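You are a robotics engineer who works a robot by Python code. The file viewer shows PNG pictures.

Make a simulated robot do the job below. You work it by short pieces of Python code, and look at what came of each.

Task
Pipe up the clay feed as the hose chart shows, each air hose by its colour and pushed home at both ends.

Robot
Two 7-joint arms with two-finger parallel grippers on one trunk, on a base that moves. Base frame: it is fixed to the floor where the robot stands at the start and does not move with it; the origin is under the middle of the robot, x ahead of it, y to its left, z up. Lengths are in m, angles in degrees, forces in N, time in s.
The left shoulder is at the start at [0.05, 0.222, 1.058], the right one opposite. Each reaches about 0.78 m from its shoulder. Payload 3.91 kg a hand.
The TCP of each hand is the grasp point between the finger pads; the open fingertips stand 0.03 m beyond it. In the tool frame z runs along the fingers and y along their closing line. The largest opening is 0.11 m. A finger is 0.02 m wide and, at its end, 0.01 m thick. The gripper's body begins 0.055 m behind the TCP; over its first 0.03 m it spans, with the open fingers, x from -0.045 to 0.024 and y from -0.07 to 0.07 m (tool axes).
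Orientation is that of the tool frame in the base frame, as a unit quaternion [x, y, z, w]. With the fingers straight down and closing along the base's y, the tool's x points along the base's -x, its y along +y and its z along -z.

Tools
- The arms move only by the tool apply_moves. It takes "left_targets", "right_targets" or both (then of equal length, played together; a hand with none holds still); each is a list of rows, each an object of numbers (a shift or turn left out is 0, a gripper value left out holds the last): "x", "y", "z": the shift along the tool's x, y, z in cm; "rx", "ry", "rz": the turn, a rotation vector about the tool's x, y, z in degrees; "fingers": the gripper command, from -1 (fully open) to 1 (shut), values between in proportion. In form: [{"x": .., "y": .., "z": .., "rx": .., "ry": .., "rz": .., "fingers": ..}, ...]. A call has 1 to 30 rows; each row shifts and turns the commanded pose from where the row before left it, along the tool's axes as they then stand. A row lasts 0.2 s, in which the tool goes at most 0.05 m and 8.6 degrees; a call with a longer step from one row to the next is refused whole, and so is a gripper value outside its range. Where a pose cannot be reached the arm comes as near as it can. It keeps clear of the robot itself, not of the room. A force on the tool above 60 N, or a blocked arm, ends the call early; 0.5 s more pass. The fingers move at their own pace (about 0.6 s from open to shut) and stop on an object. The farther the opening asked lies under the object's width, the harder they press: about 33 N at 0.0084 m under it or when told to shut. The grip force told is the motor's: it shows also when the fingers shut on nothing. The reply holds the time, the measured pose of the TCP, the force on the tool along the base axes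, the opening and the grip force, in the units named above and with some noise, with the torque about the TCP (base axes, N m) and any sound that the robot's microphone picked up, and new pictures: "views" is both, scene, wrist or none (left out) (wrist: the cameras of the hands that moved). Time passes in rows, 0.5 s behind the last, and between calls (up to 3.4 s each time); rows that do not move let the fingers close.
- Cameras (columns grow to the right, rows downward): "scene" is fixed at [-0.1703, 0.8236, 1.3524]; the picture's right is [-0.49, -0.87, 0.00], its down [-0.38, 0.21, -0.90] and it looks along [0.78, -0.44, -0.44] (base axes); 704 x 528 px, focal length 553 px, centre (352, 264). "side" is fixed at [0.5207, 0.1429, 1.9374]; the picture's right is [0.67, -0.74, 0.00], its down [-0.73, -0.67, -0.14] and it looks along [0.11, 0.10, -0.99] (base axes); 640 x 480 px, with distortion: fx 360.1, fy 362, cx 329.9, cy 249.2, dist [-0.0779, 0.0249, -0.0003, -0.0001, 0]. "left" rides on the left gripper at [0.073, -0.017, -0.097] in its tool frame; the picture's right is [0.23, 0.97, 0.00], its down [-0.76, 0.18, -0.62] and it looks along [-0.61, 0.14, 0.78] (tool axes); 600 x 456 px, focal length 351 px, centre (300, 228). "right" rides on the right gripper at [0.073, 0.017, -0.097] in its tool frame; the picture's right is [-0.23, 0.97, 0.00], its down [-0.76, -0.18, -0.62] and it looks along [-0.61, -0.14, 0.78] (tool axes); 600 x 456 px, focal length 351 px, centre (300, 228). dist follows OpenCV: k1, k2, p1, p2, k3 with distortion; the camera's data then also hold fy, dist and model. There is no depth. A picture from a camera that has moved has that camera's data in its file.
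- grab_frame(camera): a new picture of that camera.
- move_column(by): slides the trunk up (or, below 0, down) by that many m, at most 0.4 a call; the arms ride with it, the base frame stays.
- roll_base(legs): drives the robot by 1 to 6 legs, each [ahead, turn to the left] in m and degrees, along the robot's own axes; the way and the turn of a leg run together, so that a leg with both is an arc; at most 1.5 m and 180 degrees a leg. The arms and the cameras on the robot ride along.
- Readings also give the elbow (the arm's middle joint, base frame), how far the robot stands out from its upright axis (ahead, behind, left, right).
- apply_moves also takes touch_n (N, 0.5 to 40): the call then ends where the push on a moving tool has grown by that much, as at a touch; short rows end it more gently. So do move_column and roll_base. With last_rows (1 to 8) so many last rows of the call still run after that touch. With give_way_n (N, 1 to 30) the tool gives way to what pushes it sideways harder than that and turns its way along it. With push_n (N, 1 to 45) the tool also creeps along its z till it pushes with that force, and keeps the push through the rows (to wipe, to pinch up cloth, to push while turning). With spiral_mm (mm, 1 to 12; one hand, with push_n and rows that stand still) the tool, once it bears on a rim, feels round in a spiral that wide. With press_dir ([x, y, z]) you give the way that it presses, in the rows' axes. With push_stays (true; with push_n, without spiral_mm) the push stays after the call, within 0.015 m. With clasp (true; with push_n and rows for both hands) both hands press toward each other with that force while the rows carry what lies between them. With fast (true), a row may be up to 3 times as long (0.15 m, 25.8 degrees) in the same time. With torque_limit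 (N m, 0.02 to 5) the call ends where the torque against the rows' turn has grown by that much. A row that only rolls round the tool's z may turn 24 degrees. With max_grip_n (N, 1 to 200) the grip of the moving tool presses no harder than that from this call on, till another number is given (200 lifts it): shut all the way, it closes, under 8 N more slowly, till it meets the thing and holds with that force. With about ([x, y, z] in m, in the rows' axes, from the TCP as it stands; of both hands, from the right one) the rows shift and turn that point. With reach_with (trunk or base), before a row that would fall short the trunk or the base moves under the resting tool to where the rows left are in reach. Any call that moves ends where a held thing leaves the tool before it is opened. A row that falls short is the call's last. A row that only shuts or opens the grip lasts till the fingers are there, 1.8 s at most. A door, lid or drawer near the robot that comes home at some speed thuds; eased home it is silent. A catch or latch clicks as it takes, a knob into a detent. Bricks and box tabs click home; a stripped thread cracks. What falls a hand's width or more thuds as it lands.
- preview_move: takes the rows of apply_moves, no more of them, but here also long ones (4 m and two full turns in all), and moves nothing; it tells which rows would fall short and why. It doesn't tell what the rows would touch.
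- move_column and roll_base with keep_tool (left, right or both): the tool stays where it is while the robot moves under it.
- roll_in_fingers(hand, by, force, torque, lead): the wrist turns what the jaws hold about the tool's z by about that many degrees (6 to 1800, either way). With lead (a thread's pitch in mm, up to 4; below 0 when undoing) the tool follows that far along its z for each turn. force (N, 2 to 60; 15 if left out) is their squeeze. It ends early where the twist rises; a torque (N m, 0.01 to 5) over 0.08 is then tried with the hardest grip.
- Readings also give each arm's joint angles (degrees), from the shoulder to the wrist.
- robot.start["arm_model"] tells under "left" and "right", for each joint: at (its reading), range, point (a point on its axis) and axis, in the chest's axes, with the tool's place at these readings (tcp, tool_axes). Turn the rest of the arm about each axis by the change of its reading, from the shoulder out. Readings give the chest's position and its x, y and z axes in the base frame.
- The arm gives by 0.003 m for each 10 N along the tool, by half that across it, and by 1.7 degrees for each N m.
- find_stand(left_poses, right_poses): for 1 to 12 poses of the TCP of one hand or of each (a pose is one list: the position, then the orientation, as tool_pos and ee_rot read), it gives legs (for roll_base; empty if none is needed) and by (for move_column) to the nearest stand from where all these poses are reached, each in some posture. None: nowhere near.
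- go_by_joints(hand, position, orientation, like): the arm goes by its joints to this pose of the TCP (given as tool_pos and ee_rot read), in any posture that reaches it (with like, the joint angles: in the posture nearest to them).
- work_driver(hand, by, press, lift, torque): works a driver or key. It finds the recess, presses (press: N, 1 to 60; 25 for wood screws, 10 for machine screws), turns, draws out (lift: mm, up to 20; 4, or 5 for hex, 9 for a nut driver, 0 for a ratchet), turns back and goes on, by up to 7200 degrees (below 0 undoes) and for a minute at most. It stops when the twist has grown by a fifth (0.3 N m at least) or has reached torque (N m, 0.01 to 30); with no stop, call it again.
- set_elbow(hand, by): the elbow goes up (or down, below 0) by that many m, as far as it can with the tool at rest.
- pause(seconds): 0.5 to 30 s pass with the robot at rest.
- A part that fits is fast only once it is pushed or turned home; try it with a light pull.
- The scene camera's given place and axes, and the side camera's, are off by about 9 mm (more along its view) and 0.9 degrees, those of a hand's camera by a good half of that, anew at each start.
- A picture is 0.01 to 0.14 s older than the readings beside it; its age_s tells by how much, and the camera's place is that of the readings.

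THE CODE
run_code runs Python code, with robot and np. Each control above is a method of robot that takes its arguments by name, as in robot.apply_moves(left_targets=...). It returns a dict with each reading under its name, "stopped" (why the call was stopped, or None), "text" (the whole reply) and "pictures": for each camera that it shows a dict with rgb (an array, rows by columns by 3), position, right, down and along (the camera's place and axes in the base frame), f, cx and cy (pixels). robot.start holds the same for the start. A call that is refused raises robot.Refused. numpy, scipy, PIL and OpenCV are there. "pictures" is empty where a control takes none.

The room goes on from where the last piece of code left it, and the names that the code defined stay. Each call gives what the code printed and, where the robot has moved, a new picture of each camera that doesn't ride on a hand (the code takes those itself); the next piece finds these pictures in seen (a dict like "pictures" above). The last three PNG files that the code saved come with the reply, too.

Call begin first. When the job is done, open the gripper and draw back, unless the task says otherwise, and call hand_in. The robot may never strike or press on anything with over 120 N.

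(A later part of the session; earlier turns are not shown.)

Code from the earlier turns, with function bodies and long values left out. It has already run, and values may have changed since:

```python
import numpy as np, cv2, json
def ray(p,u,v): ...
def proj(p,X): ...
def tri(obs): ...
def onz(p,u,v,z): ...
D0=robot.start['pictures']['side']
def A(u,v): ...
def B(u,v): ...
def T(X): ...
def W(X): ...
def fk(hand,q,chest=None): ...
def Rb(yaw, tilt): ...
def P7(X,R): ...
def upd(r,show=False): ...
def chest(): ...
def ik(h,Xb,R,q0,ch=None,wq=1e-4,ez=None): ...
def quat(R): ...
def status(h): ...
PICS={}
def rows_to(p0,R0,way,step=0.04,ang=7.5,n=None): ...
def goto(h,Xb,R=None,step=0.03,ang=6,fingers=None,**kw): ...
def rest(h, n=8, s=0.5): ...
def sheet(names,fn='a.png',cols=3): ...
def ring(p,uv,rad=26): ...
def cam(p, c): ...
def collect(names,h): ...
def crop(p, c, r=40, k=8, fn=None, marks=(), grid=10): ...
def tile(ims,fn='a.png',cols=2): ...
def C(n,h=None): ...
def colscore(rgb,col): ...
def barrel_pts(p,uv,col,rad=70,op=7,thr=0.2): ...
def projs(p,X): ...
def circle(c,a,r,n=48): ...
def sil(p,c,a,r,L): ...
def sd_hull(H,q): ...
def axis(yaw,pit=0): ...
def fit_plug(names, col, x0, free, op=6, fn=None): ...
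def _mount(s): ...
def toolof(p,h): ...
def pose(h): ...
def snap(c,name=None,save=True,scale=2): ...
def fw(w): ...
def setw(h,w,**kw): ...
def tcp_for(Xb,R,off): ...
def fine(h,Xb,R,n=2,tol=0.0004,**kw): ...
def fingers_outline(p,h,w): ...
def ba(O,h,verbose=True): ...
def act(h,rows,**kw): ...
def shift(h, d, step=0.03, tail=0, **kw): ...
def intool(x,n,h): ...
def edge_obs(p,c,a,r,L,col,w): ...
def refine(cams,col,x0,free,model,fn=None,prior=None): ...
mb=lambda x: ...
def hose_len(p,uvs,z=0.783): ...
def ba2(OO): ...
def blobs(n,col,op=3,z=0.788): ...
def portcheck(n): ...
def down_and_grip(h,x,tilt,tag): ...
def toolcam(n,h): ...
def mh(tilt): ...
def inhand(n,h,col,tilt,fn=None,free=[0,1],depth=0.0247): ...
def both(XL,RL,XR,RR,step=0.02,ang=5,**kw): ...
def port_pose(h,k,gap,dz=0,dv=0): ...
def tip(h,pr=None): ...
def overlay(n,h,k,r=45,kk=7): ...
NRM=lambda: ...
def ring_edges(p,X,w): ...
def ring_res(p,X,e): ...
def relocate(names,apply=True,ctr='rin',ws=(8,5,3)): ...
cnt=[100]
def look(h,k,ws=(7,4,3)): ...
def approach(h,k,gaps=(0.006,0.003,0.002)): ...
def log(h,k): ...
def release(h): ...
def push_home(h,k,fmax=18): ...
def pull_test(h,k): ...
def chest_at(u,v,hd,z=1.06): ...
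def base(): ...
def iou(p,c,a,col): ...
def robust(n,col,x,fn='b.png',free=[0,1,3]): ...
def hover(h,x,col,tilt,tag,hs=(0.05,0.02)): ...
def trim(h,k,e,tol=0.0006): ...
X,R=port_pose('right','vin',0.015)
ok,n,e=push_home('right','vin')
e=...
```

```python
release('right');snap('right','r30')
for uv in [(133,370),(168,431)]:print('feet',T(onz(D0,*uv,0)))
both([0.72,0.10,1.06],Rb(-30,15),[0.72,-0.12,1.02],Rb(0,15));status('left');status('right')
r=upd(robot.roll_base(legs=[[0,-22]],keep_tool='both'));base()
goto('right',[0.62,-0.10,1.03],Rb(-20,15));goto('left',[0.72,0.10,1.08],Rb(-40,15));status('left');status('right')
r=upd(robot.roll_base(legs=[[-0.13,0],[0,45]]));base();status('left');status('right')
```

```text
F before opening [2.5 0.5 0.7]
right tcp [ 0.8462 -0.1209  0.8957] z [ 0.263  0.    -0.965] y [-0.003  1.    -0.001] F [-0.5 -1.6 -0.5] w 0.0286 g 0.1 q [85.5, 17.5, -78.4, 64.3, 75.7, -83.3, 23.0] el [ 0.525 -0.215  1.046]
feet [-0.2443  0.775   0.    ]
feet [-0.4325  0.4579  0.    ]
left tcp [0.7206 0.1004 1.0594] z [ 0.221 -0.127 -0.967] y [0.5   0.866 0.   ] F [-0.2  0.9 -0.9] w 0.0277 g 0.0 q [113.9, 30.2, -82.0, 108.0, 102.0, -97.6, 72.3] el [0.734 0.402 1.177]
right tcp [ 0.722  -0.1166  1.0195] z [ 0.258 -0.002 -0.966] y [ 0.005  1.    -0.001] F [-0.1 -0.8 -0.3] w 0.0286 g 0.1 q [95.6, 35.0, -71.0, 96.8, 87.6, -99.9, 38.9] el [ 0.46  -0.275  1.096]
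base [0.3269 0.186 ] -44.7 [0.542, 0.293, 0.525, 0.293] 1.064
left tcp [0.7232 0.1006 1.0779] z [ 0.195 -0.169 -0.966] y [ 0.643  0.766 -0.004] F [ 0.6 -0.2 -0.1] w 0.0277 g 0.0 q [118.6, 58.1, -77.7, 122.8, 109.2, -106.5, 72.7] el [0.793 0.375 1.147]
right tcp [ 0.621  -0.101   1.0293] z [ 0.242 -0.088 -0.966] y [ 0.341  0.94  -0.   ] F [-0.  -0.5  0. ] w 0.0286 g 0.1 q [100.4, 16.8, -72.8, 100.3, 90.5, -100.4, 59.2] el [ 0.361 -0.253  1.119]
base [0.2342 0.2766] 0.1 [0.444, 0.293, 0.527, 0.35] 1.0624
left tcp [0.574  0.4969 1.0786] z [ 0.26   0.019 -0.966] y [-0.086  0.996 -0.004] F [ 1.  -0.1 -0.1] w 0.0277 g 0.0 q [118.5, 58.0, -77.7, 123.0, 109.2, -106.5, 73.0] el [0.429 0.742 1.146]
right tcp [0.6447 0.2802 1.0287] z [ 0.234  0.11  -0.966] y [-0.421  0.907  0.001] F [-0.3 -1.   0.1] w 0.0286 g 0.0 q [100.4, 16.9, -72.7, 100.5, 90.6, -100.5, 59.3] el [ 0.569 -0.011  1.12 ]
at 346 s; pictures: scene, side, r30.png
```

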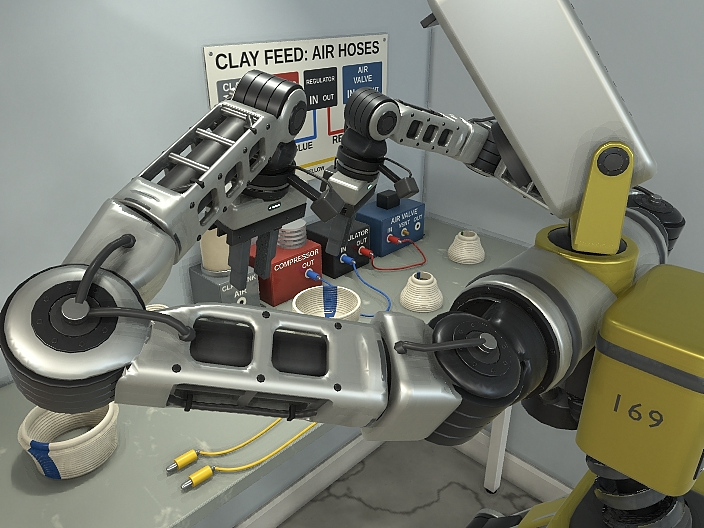

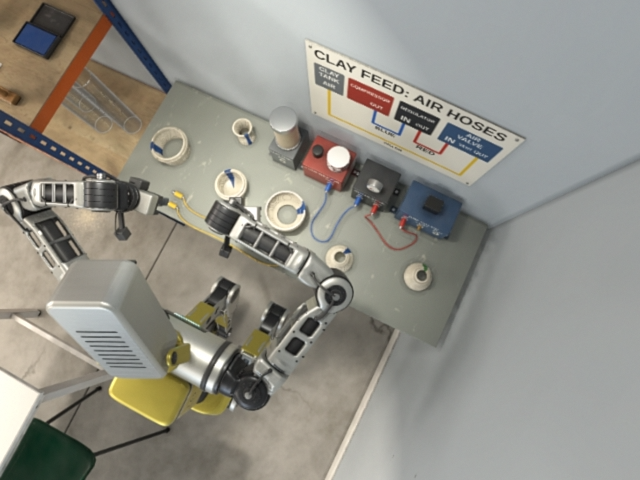

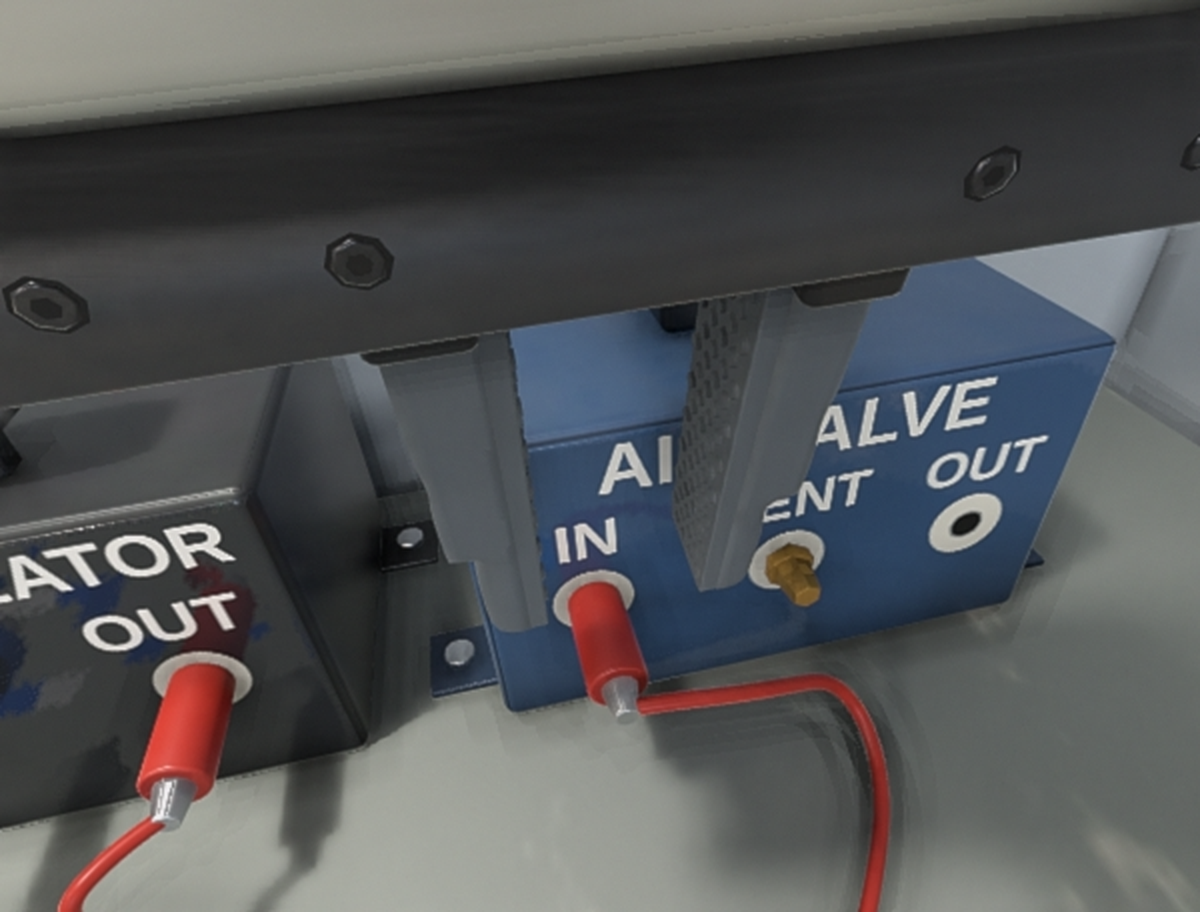

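```python
both([0.66,0.62,1.02],Rb(20,15),[0.66,0.10,1.0],Rb(40,15));status('left');status('right')
X=[0.66,0.64,1.0];R=Rb(60,15)
q,e,a,el=ik('left',X,R,[110,55,-85,105,-78,100,-70],ez=1.14);print(q,e,a,el)
r=upd(robot.go_by_joints(hand='left',position=list(map(float,W(X))),orientation=quat(R),like=list(map(float,q))));status('left')
r=upd(robot.roll_base(legs=[[0.09,0],[0,9]],keep_tool='both'));base();status('left');status('right')
goto('left',[0.68,0.78,1.0],Rb(30,15));status('left')
goto('right',[0.63,0.22,1.0],Rb(90,15));status('right');snap('right','r31')
goto('right',[0.62,0.48,0.95],Rb(90,15));status('right');snap('right','r32');bl=blobs('r32','yellow',op=4)
```

```text
left tcp [0.6596 0.6223 1.0187] z [ 0.24   0.085 -0.967] y [-0.344  0.939 -0.002] F [-0.1  0.4 -0.8] w 0.0277 g 0.0 q [107.1, 69.0, -83.7, 108.4, 90.1, -101.5, 58.3] el [0.398 0.77  1.102]
right tcp [0.6601 0.1018 0.9994] z [ 0.2    0.166 -0.966] y [-0.647  0.763 -0.003] F [-0.6  0.2  0.1] w 0.0286 g 0.1 q [90.5, 50.4, -66.6, 112.5, 93.5, -97.9, 22.5] el [ 0.49  -0.161  1.077]
[ 123.2752   64.9865 -108.356   105.5527  -88.6521  100.0727  -83.1909] 1.280870759963718e-06 0.0011621766493973631 [0.4028 0.7622 1.138 ]
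left tcp [0.6592 0.6399 1.0015] z [ 0.13   0.225 -0.966] y [-0.865  0.502 -0.   ] F [ 0.2 -0.3 -0.5] w 0.0277 g 0.0 q [121.5, 65.3, -105.2, 105.4, -89.0, 101.6, -83.4] el [0.407 0.767 1.13 ]
base [0.324  0.2779] 9.2 [0.44, 0.293, 0.547, 0.564] 1.0613
left tcp [0.66   0.6392 1.0001] z [ 0.125  0.226 -0.966] y [-0.868  0.496  0.003] F [-0.  -0.4 -0.6] w 0.0277 g 0.1 q [122.6, 64.1, -103.0, 117.9, -84.6, 101.6, -78.0] el [0.421 0.781 1.136]
right tcp [0.6605 0.1019 0.9995] z [ 0.2    0.164 -0.966] y [-0.647  0.763 -0.004] F [0.2 0.3 0.2] w 0.0286 g 0.0 q [93.3, 72.0, -60.9, 138.2, 106.0, -98.5, 37.7] el [ 0.56  -0.19   1.077]
left tcp [0.6778 0.7805 1.0002] z [ 0.227  0.128 -0.965] y [-0.497  0.868 -0.002] F [ 0.1 -0.1  0.1] w 0.0277 g 0.1 q [119.0, 77.7, -100.5, 99.5, -91.0, 95.2, -138.9] el [0.364 0.802 1.101]
right tcp [0.6296 0.22   0.9997] z [ 0.003  0.259 -0.966] y [-1.    -0.003 -0.004] F [ 0.1  0.2 -0.3] w 0.0286 g 0.1 q [90.1, 45.5, -61.0, 132.9, 108.0, -96.0, 9.7] el [ 0.658 -0.094  1.075]
right tcp [0.6201 0.4804 0.9516] z [ 0.001  0.26  -0.966] y [-1.    -0.    -0.001] F [0.  1.  0.7] w 0.0286 g 0.1 q [93.6, -4.4, -79.5, 94.6, 89.5, -85.7, 18.8] el [0.694 0.156 1.086]
at 365 s; pictures: scene, side, r31.png, r32.png
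```

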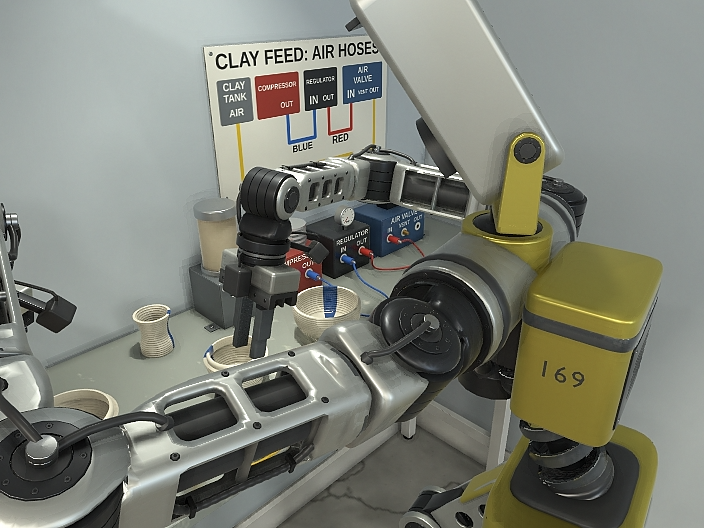

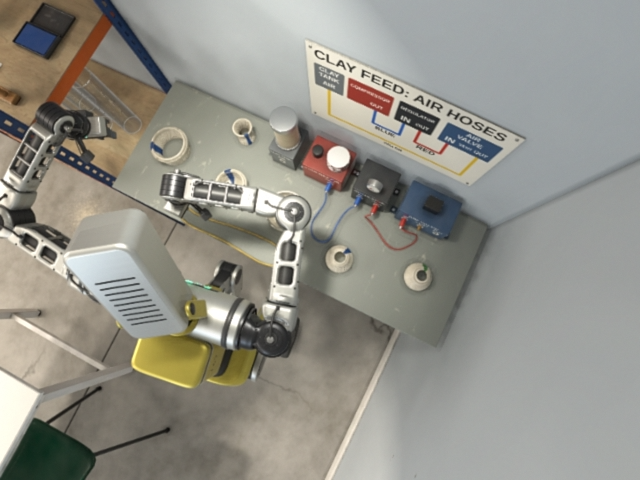

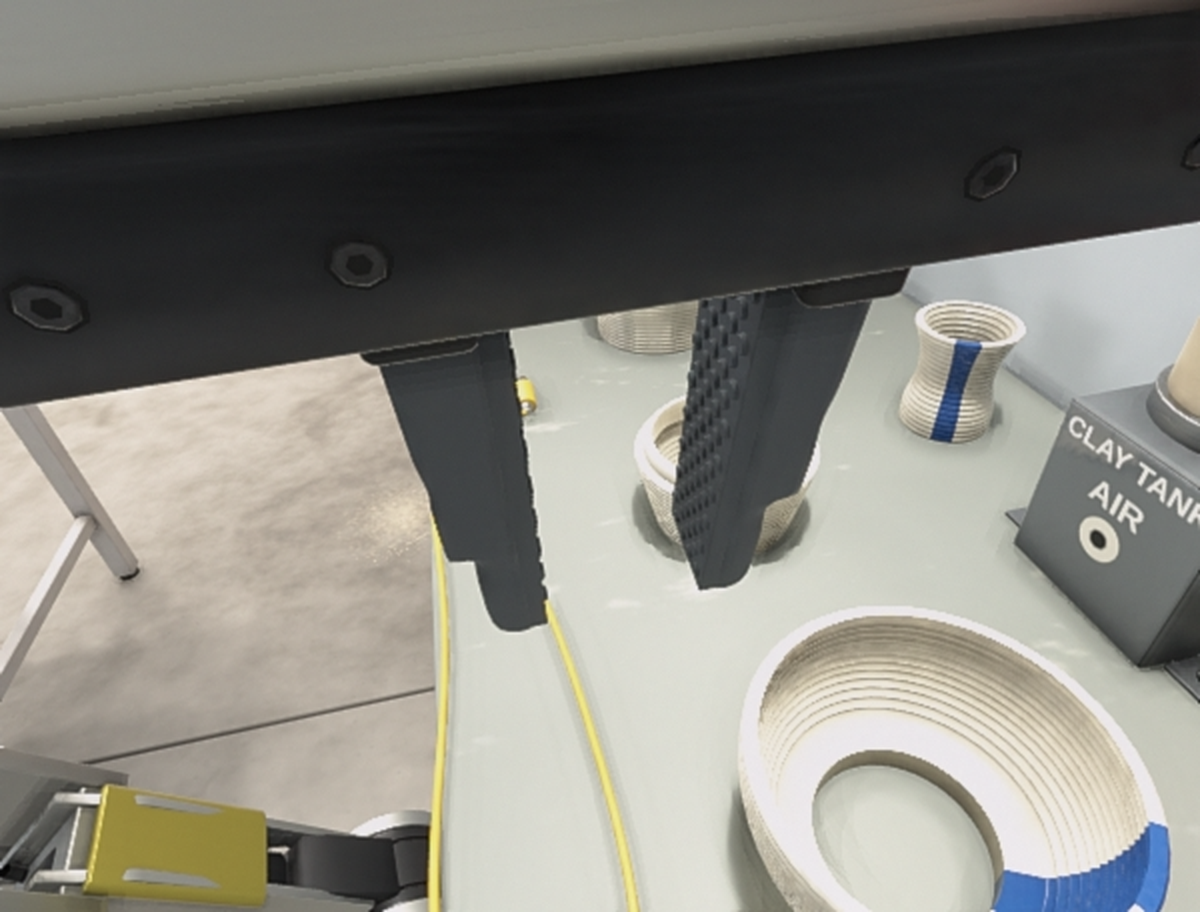

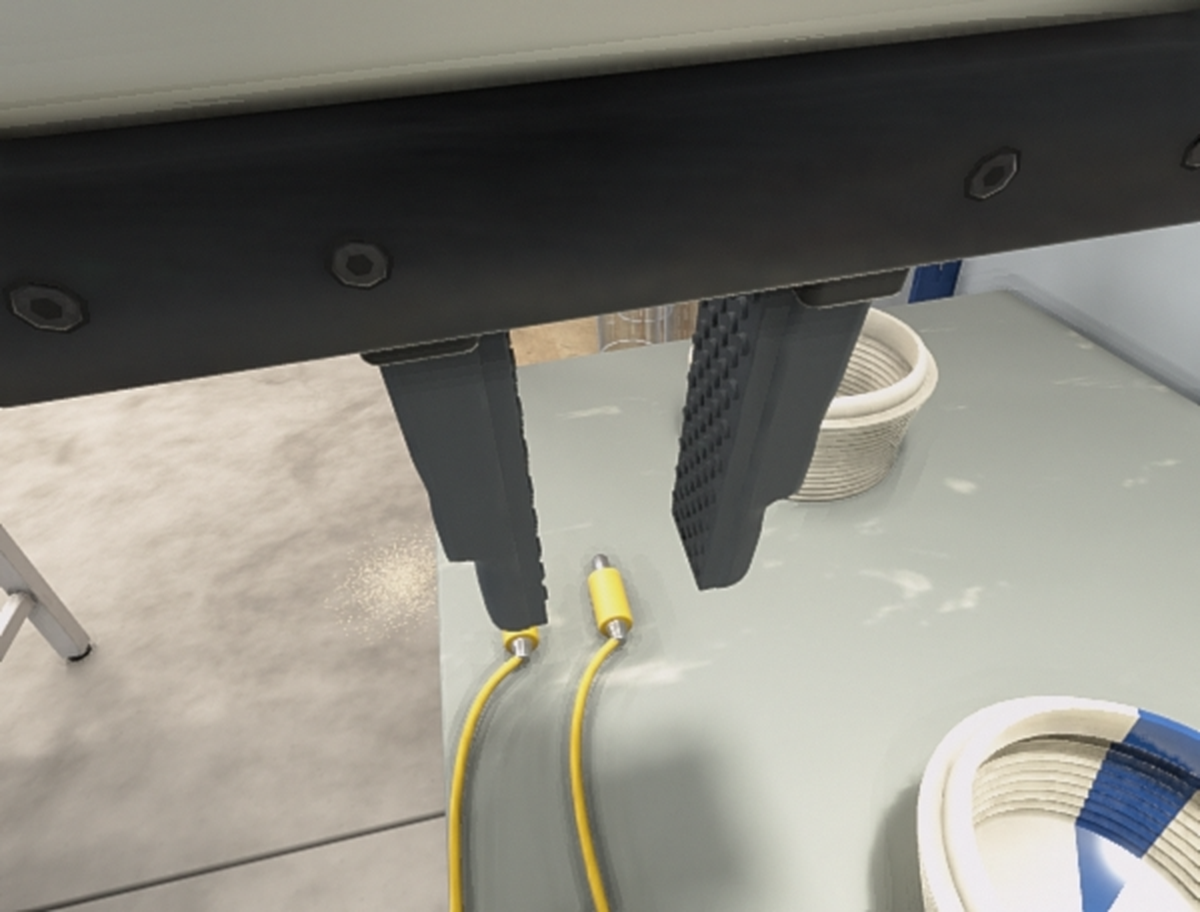

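```python
uv=[(100+u/3,60+v/3) for u,v in[(248,415),(262,440),(290,465),(340,484),(400,500),(460,520),(510,543),(540,570),(551,595),(540,613),(515,617),(480,608),(440,585),(380,550),(320,520),(270,497),(240,475),(232,445)]]
print(hose_len(D0,uv,0.775))
y1=T(onz(C('r32'),294.5,156,0.7878));print(y1,T(onz(C('r32'),341,146,0.7878)),colscore(PICS['r32']['rgb'],'yellow')[156,294])
Y1=robust('r32','yellow',[*y1,88,0,0.0074,0.0265],'a.png')
Y2=hover('right',[Y1[0]-0.04,Y1[1]+0.002,0.7878,Y1[3],0,0.0074,0.0265],'yellow',15,'r33')
```

```text
(np.float64(0.8559909904214883), array([[0.633 , 0.5825, 0.775 ],
       [0.6147, 0.5537, 0.775 ],
       [0.6033, 0.5108, 0.775 ],
       [0.6087, 0.4493, 0.775 ],
       [0.6217, 0.3801, 0.775 ],
       [0.6306, 0.3096, 0.775 ],
       [0.6317, 0.2482, 0.775 ],
       [0.6195, 0.2052, 0.775 ],
       [0.6003, 0.1821, 0.775 ],
       [0.5777, 0.1842, 0.775 ],
       [0.5621, 0.2067, 0.775 ],
       [0.5542, 0.2455, 0.775 ],
       [0.5575, 0.2964, 0.775 ],
       [0.5629, 0.374 , 0.775 ],
       [0.5634, 0.4503, 0.775 ],
       [0.5618, 0.5138, 0.775 ],
       [0.569 , 0.5569, 0.775 ],
       [0.595 , 0.5821, 0.775 ]]))
[0.6366 0.5966 0.7878] [0.595  0.5962 0.7878] 0.2222222222222222
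plug [ 0.6362  0.5955  0.7878 88.21    0.      0.0074  0.0265] med 0.13 [48]
iou 0.62
>> ['right hand out of reach, approached as far as the arm can: row 10 (row 10: joint 2 at its end (1 is at the shoulder); short by 0.015 m and 0.0 degrees)']
plug [ 0.5951  0.5947  0.7878 88.3084  0.      0.0074  0.0265] med 0.12 [95]
iou 0.86
>> ['right hand out of reach, approached as far as the arm can: row 1 (row 1: joint 2 at its end (1 is at the shoulder); short by 0.004 m and 0.0 degrees)']
plug [ 0.5942  0.5967  0.7878 88.3842  0.      0.0074  0.0265] med 0.1 [94]
iou 0.85
right tcp [0.5982 0.5788 0.8683] z [ 0.004  0.257 -0.967] y [-0.999  0.037  0.005] F [ 0.5 -0.3  0. ] w 0.0286 g 0.1 q [86.0, -23.7, -88.2, 70.8, 81.6, -77.7, 16.2] el [0.646 0.248 1.043]
at 368 s; pictures: scene, side, a.png, r33_1.png, b.png
```

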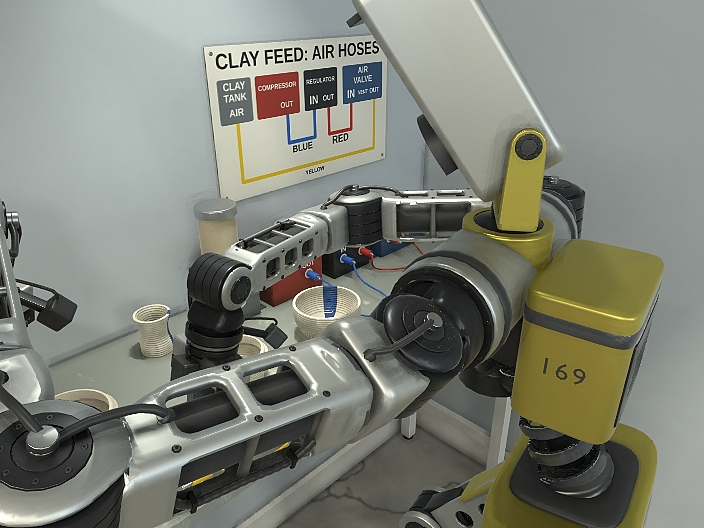

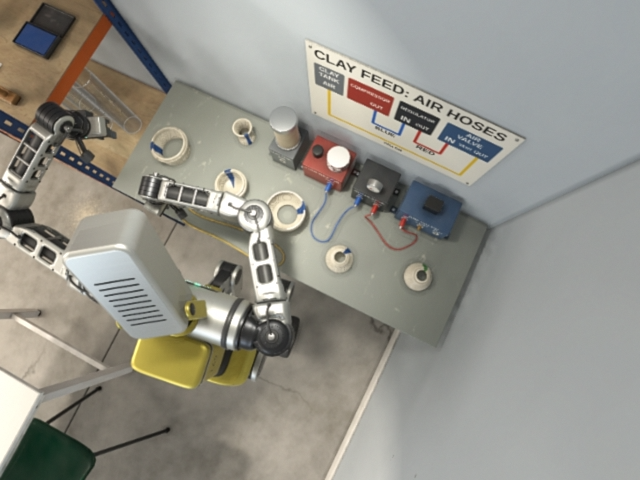

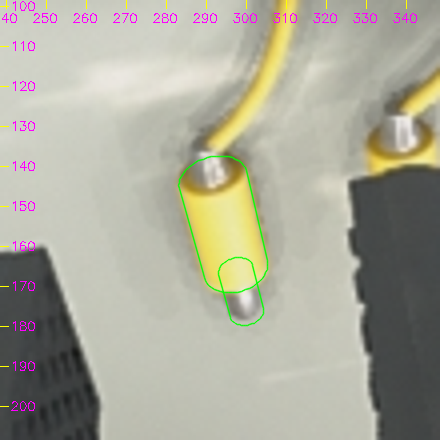

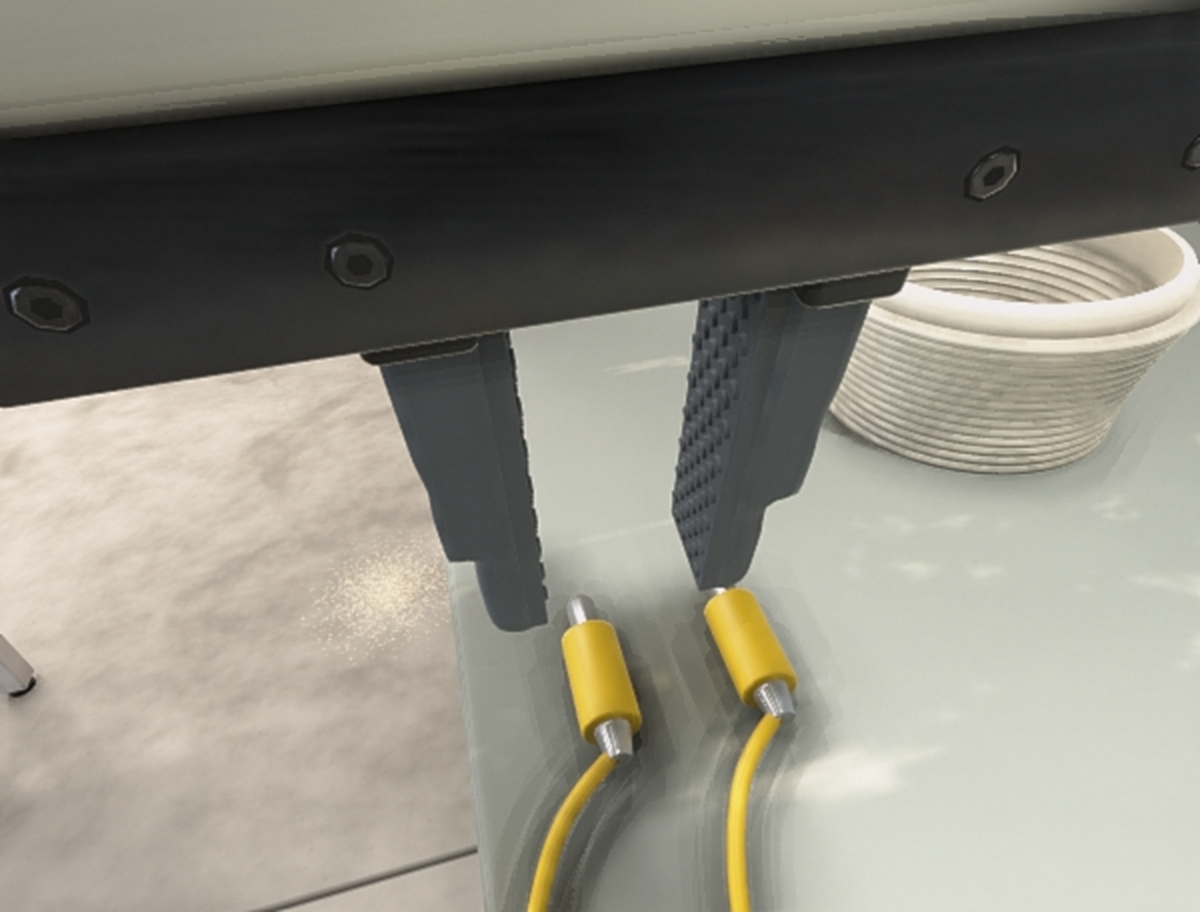

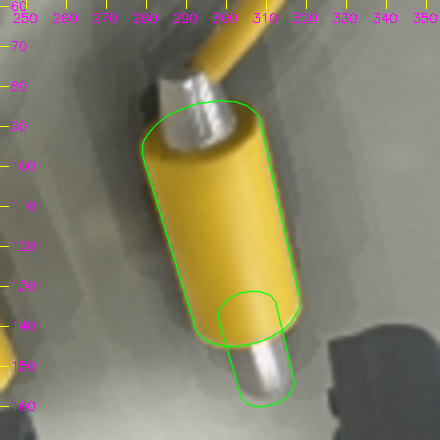

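```python
shift('right',[0.01,-0.03,0.02]);status('right')
r=upd(robot.roll_base(legs=[[0,15]],keep_tool='both'));base();status('left');status('right')
Y2=hover('right',Y2,'yellow',15,'r34',hs=(0.045,0.018))
```

```text
right tcp [0.6095 0.5468 0.8879] z [ 0.007  0.259 -0.966] y [-0.999  0.036  0.003] F [-0.2 -0.2 -0.1] w 0.0286 g 0.0 q [87.7, -17.1, -85.9, 79.6, 82.5, -80.0, 18.2] el [0.665 0.218 1.052]
base [0.3262 0.2794] 24.4 [0.56, 0.293, 0.511, 0.293] 1.0608
left tcp [0.679  0.7792 1.0007] z [ 0.222  0.125 -0.967] y [-0.5    0.866 -0.003] F [ 0.4 -0.5  0. ] w 0.0277 g 0.0 q [114.4, 52.0, -102.6, 85.5, -84.9, 86.3, -141.8] el [0.353 0.779 1.14 ]
right tcp [0.6101 0.548  0.8885] z [ 0.006  0.26  -0.965] y [-0.999  0.039  0.004] F [ 0.4 -0.1  0. ] w 0.0286 g 0.0 q [88.2, 0.4, -86.3, 94.0, 81.2, -80.5, 30.3] el [0.727 0.237 1.053]
plug [ 0.5953  0.5938  0.7878 88.2468  0.      0.0074  0.0265] med 0.16 [103]
iou 0.86
plug [ 0.5948  0.5948  0.7878 88.4232  0.      0.0074  0.0265] med 0.1 [107]
iou 0.83
right tcp [0.5957 0.5853 0.8324] z [ 0.008  0.265 -0.964] y [-1.     0.028 -0.   ] F [0.9 0.1 0.2] w 0.0286 g 0.1 q [82.7, -7.4, -91.2, 83.9, 75.5, -75.5, 28.3] el [0.699 0.27  1.02 ]
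at 375 s; pictures: scene, side, r34_1.png, b.png
```

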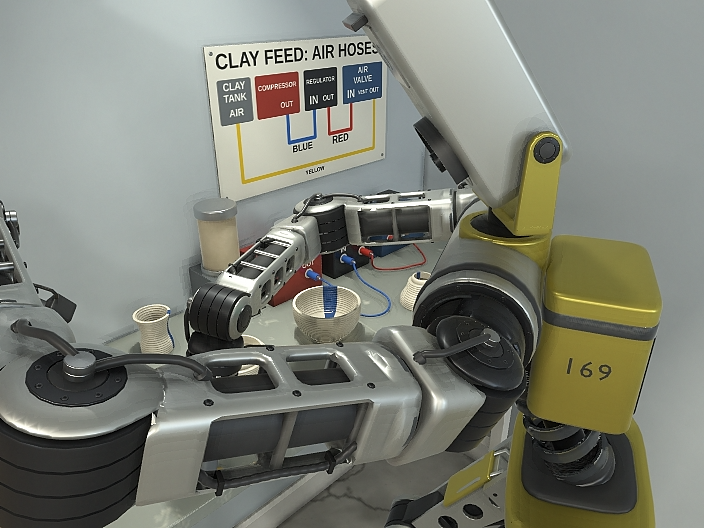

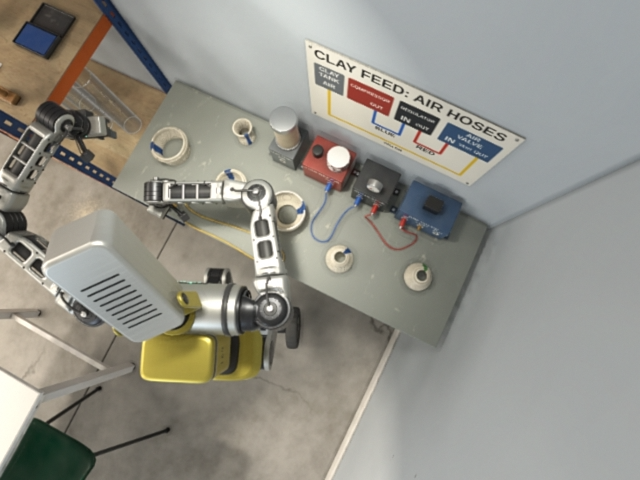

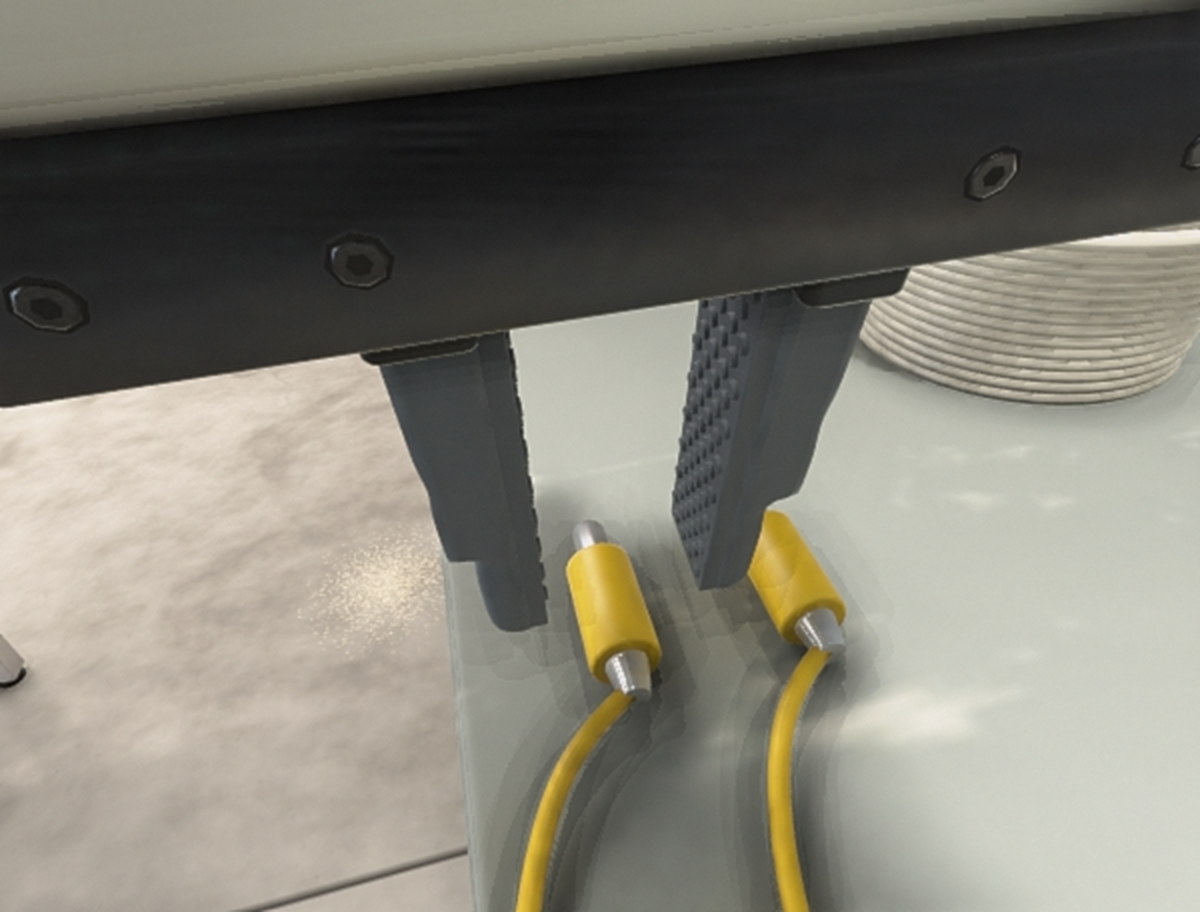

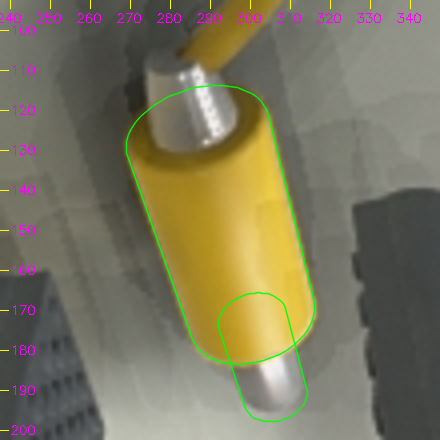

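```python
down_and_grip('right',Y2,15,'r35')
inhand('r35b','right','yellow',15,'b.png')
goto('right',[0.615,0.56,0.90],Rb(90,15),step=0.01)
upd(robot.move_column(by=0.10))
goto('right',[0.65,0.46,1.06],Rb(90,15),step=0.01);status('right');status('left')
goto('left',[0.64,0.76,1.08],Rb(-10,15));snap('right','r36')
```

```text
right tcp [0.5941 0.5868 0.8167] z [ 0.013  0.256 -0.966] y [-1.     0.029 -0.006] F [ 0.2  0.2 -0.6] w 0.0286 g 0.2 q [81.3, -8.1, -92.5, 83.0, 74.2, -74.6, 28.4] el [0.698 0.272 1.016]
STOPPED: stopped in row 8 (right hand): the force on the tool changed by as much as was asked; the commanded pose now lies on the row's line, as far along as the tool got
>> ["stopped in row 8 (right hand): the force on the tool changed by as much as was asked; the commanded pose now lies on the row's line, as far along as the tool got"]
right tcp [0.5959 0.5862 0.8111] z [ 0.013  0.257 -0.966] y [-1.     0.029 -0.006] F [-0.5 -0.2  0.3] w 0.0286 g 0.2 q [80.6, -8.1, -92.9, 82.6, 73.7, -74.1, 28.2] el [0.698 0.271 1.011]
right tcp [0.5958 0.5862 0.8114] z [ 0.014  0.258 -0.966] y [-1.     0.029 -0.007] F [ 0.1 -0.9  1.5] w 0.0134 g 33.4 q [80.7, -8.1, -92.9, 82.6, 73.7, -74.2, 28.2] el [0.697 0.272 1.014]
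plug [0.0082 0.0003 0.0247 0.     0.     0.0074 0.0265] med 0.21 [80]
right (array([-0.0016,  0.0003,  0.026 ]), array([-0.9659,  0.    ,  0.2588]))
right tcp [0.6489 0.4581 1.061 ] z [-0.004  0.263 -0.965] y [-1.     0.002  0.005] F [0.5 0.2 0.4] w 0.0133 g 33.5 q [93.5, 18.2, -77.5, 108.3, 91.4, -88.0, 25.1] el [0.754 0.143 1.183]
left tcp [0.6787 0.7798 1.1011] z [ 0.221  0.127 -0.967] y [-0.5    0.866 -0.   ] F [-0.2  0.4  0.5] w 0.0277 g 0.1 q [114.4, 52.0, -102.7, 85.5, -84.8, 86.2, -141.8] el [0.353 0.777 1.241]
>> ['left hand out of reach, approached as far as the arm can: row 7 (row 7: joint 7 at its end (1 is at the shoulder); short by 0.005 m and 5.0 degrees)']
at 389 s; pictures: scene, side, b.png, r36.png
```

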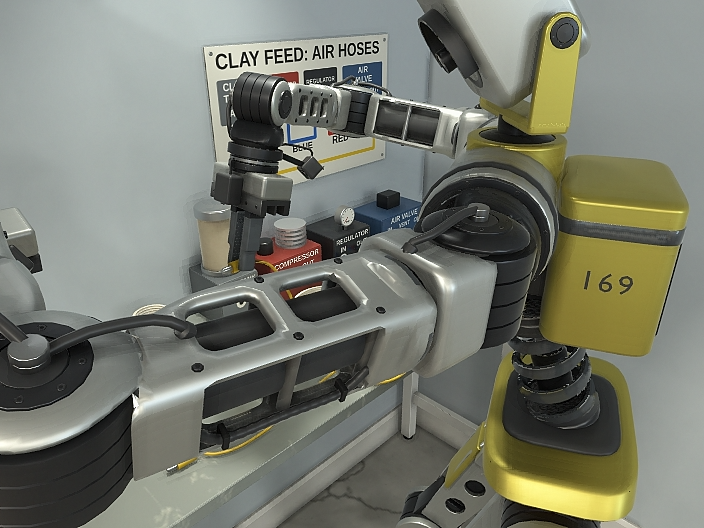

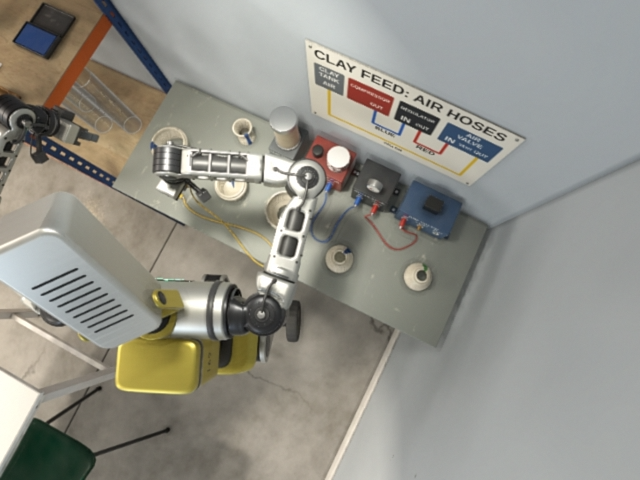

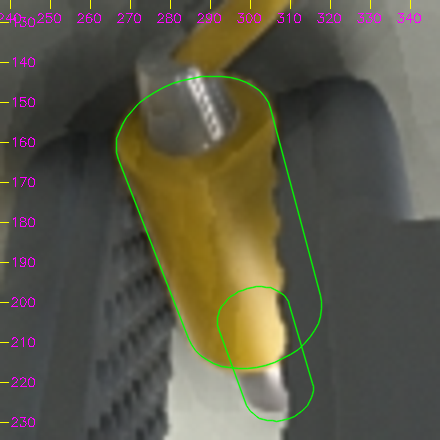

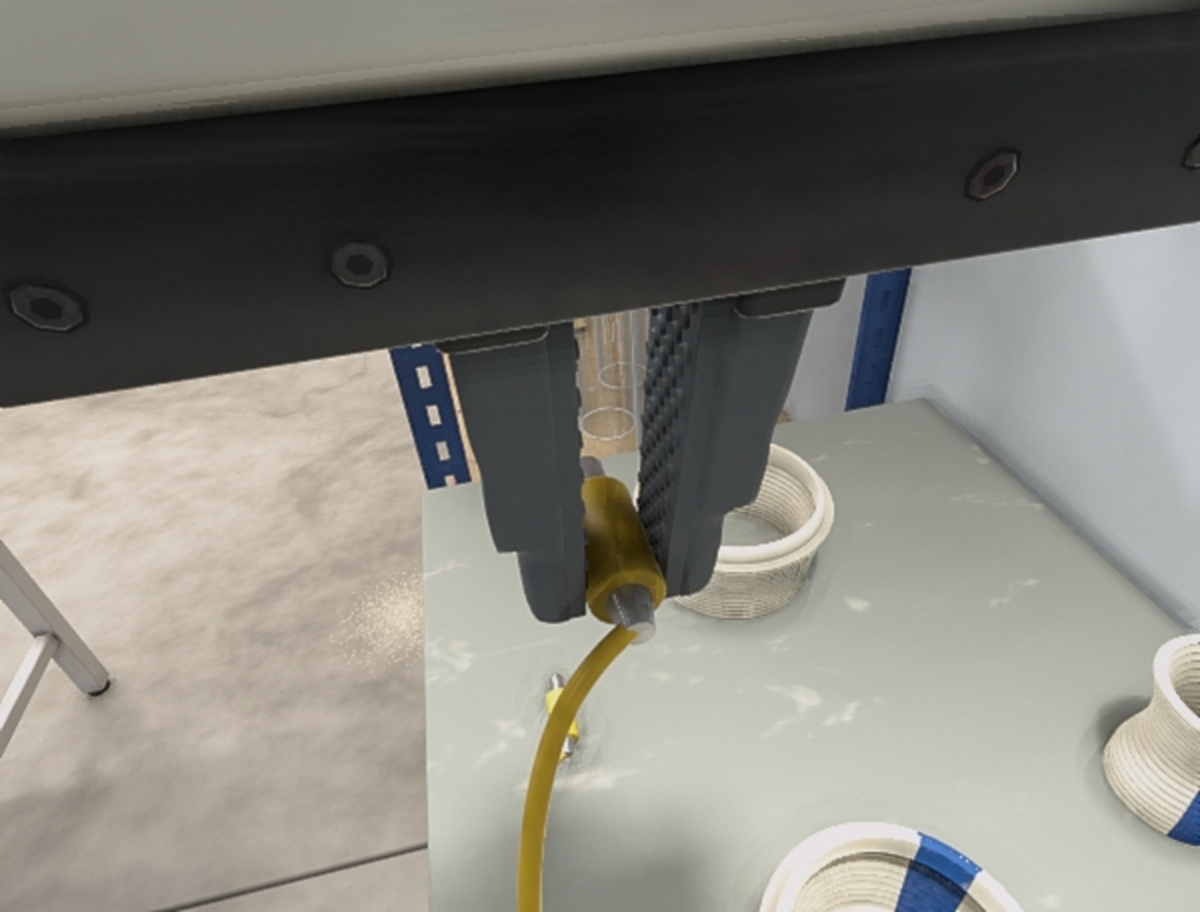

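```python
goto('right',[0.67,0.37,1.115],Rb(85,15),step=0.01)
goto('right',[0.685,0.27,1.14],Rb(70,15),step=0.01);status('right');snap('right','r37')
goto('left',[0.64,0.70,1.02],Rb(60,18));status('left')
goto('left',[0.635,0.56,0.92],Rb(88,18));status('left');snap('left','l32')
```

```text
right tcp [0.6852 0.2708 1.1408] z [ 0.087  0.247 -0.965] y [-0.94   0.341  0.003] F [0.6 0.7 0. ] w 0.0133 g 33.4 q [99.7, 52.6, -62.7, 127.9, 108.9, -100.3, 34.1] el [ 0.724 -0.032  1.206]
left tcp [0.6397 0.699  1.0201] z [ 0.153  0.267 -0.952] y [-0.868  0.497 -0.   ] F [ 0.  -0.3  0.7] w 0.0277 g 0.0 q [88.4, 53.3, -80.7, 110.5, -106.2, 98.4, -89.4] el [0.362 0.787 1.16 ]
left tcp [0.634  0.5609 0.9203] z [ 0.011  0.306 -0.952] y [-0.999  0.036  0.   ] F [ 1.3 -0.1  0.6] w 0.0277 g 0.0 q [78.8, 31.1, -89.9, 111.8, -111.6, 102.9, -36.4] el [0.459 0.736 1.112]
at 398 s; pictures: scene, side, r37.png, l32.png
```

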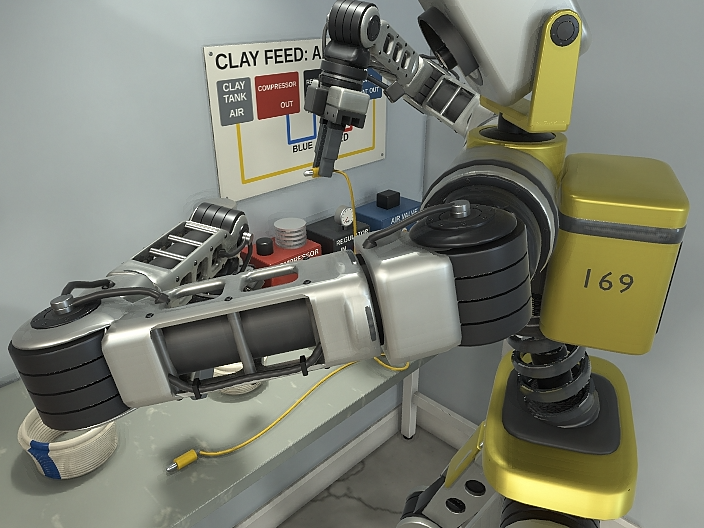

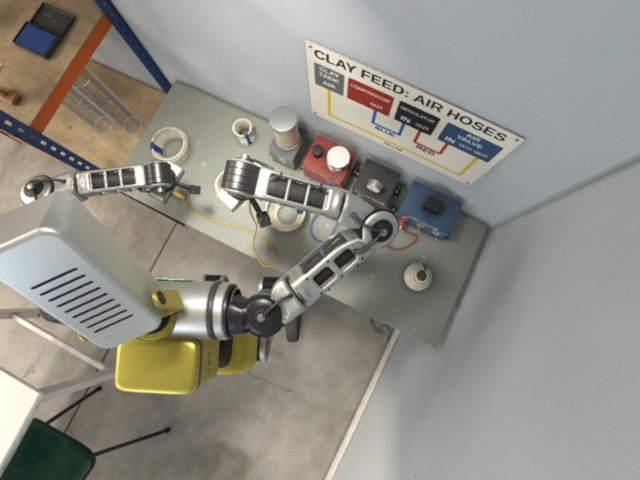

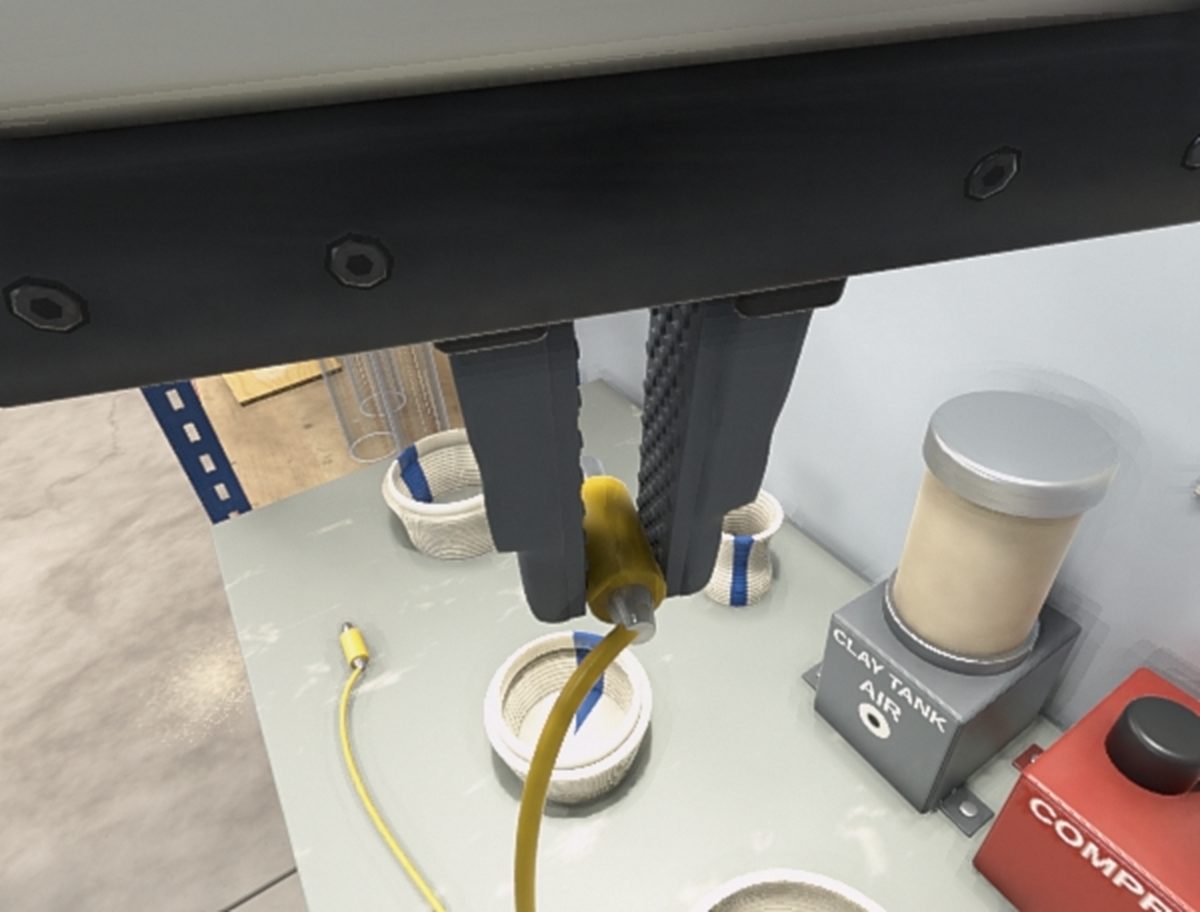

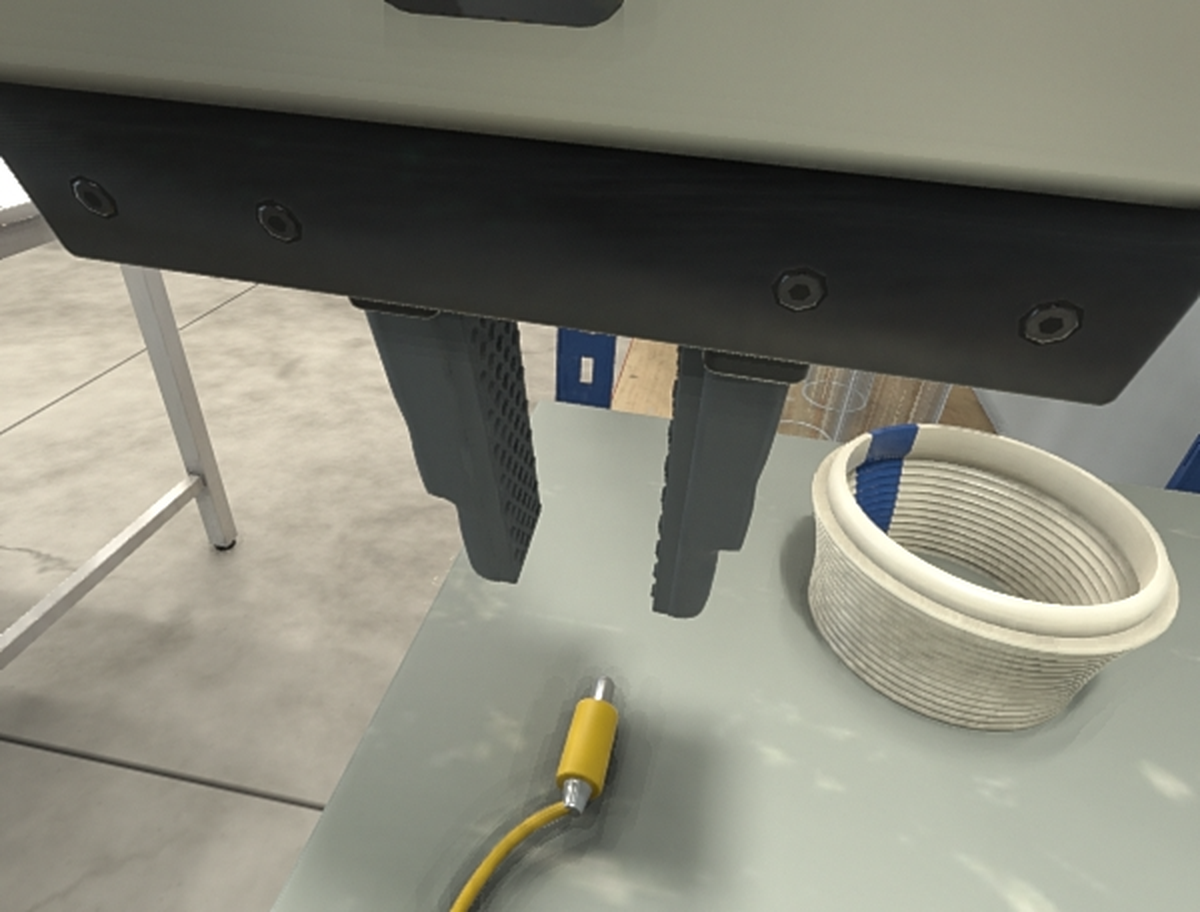

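```python
Y1=robust('l32','yellow',Y1,None)
Y1=hover('left',Y1,'yellow',18,'l33',hs=(0.045,0.018))
if iou(C('l33_1'),*mb(Y1),'yellow')>0.75:
    down_and_grip('left',Y1,18,'l34');inhand('l34b','left','yellow',18,'c.png')
```

```text
plug [ 0.6341  0.5941  0.7878 88.188   0.      0.0074  0.0265] med 0.15 [76]
iou 0.84
plug [ 0.6345  0.5954  0.7878 88.1627  0.      0.0074  0.0265] med 0.12 [94]
iou 0.83
plug [ 0.6353  0.5938  0.7878 88.0554  0.      0.0074  0.0265] med 0.13 [101]
iou 0.79
left tcp [0.6351 0.585  0.8299] z [ 0.009  0.306 -0.952] y [-1.     0.03   0.001] F [-1.3 -0.2  0. ] w 0.0277 g 0.2 q [70.6, 32.7, -96.5, 104.9, -122.0, 92.0, -39.7] el [0.442 0.735 1.075]
left tcp [0.6328 0.5831 0.819 ] z [ 0.013  0.312 -0.95 ] y [-1.     0.028 -0.005] F [-0.8 -0.7  0.5] w 0.0277 g 0.0 q [69.5, 32.1, -97.3, 104.0, -123.7, 91.0, -39.0] el [0.447 0.731 1.073]
STOPPED: stopped in row 8 (left hand): the force on the tool changed by as much as was asked; the commanded pose now lies on the row's line, as far along as the tool got
>> ["stopped in row 8 (left hand): the force on the tool changed by as much as was asked; the commanded pose now lies on the row's line, as far along as the tool got"]
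left tcp [0.6365 0.584  0.811 ] z [ 0.013  0.312 -0.95 ] y [-1.     0.031 -0.003] F [ 0.1 -0.3  0.4] w 0.0277 g 0.0 q [69.0, 31.7, -97.6, 102.8, -124.2, 90.1, -39.5] el [0.446 0.732 1.066]
left tcp [0.6359 0.5849 0.8133] z [ 0.015  0.311 -0.95 ] y [-1.     0.028 -0.006] F [-0.  -0.4 -0.1] w 0.0134 g 33.4 q [69.1, 31.8, -97.6, 102.9, -124.1, 90.2, -39.4] el [0.443 0.728 1.068]
plug [ 0.0084 -0.0002  0.0247  0.      0.      0.0074  0.0265] med 0.22 [76]
left (array([-0.0003, -0.0002,  0.0261]), array([-0.9511,  0.    ,  0.309 ]))
at 407 s; pictures: scene, side, l33_1.png, b.png, c.png
```

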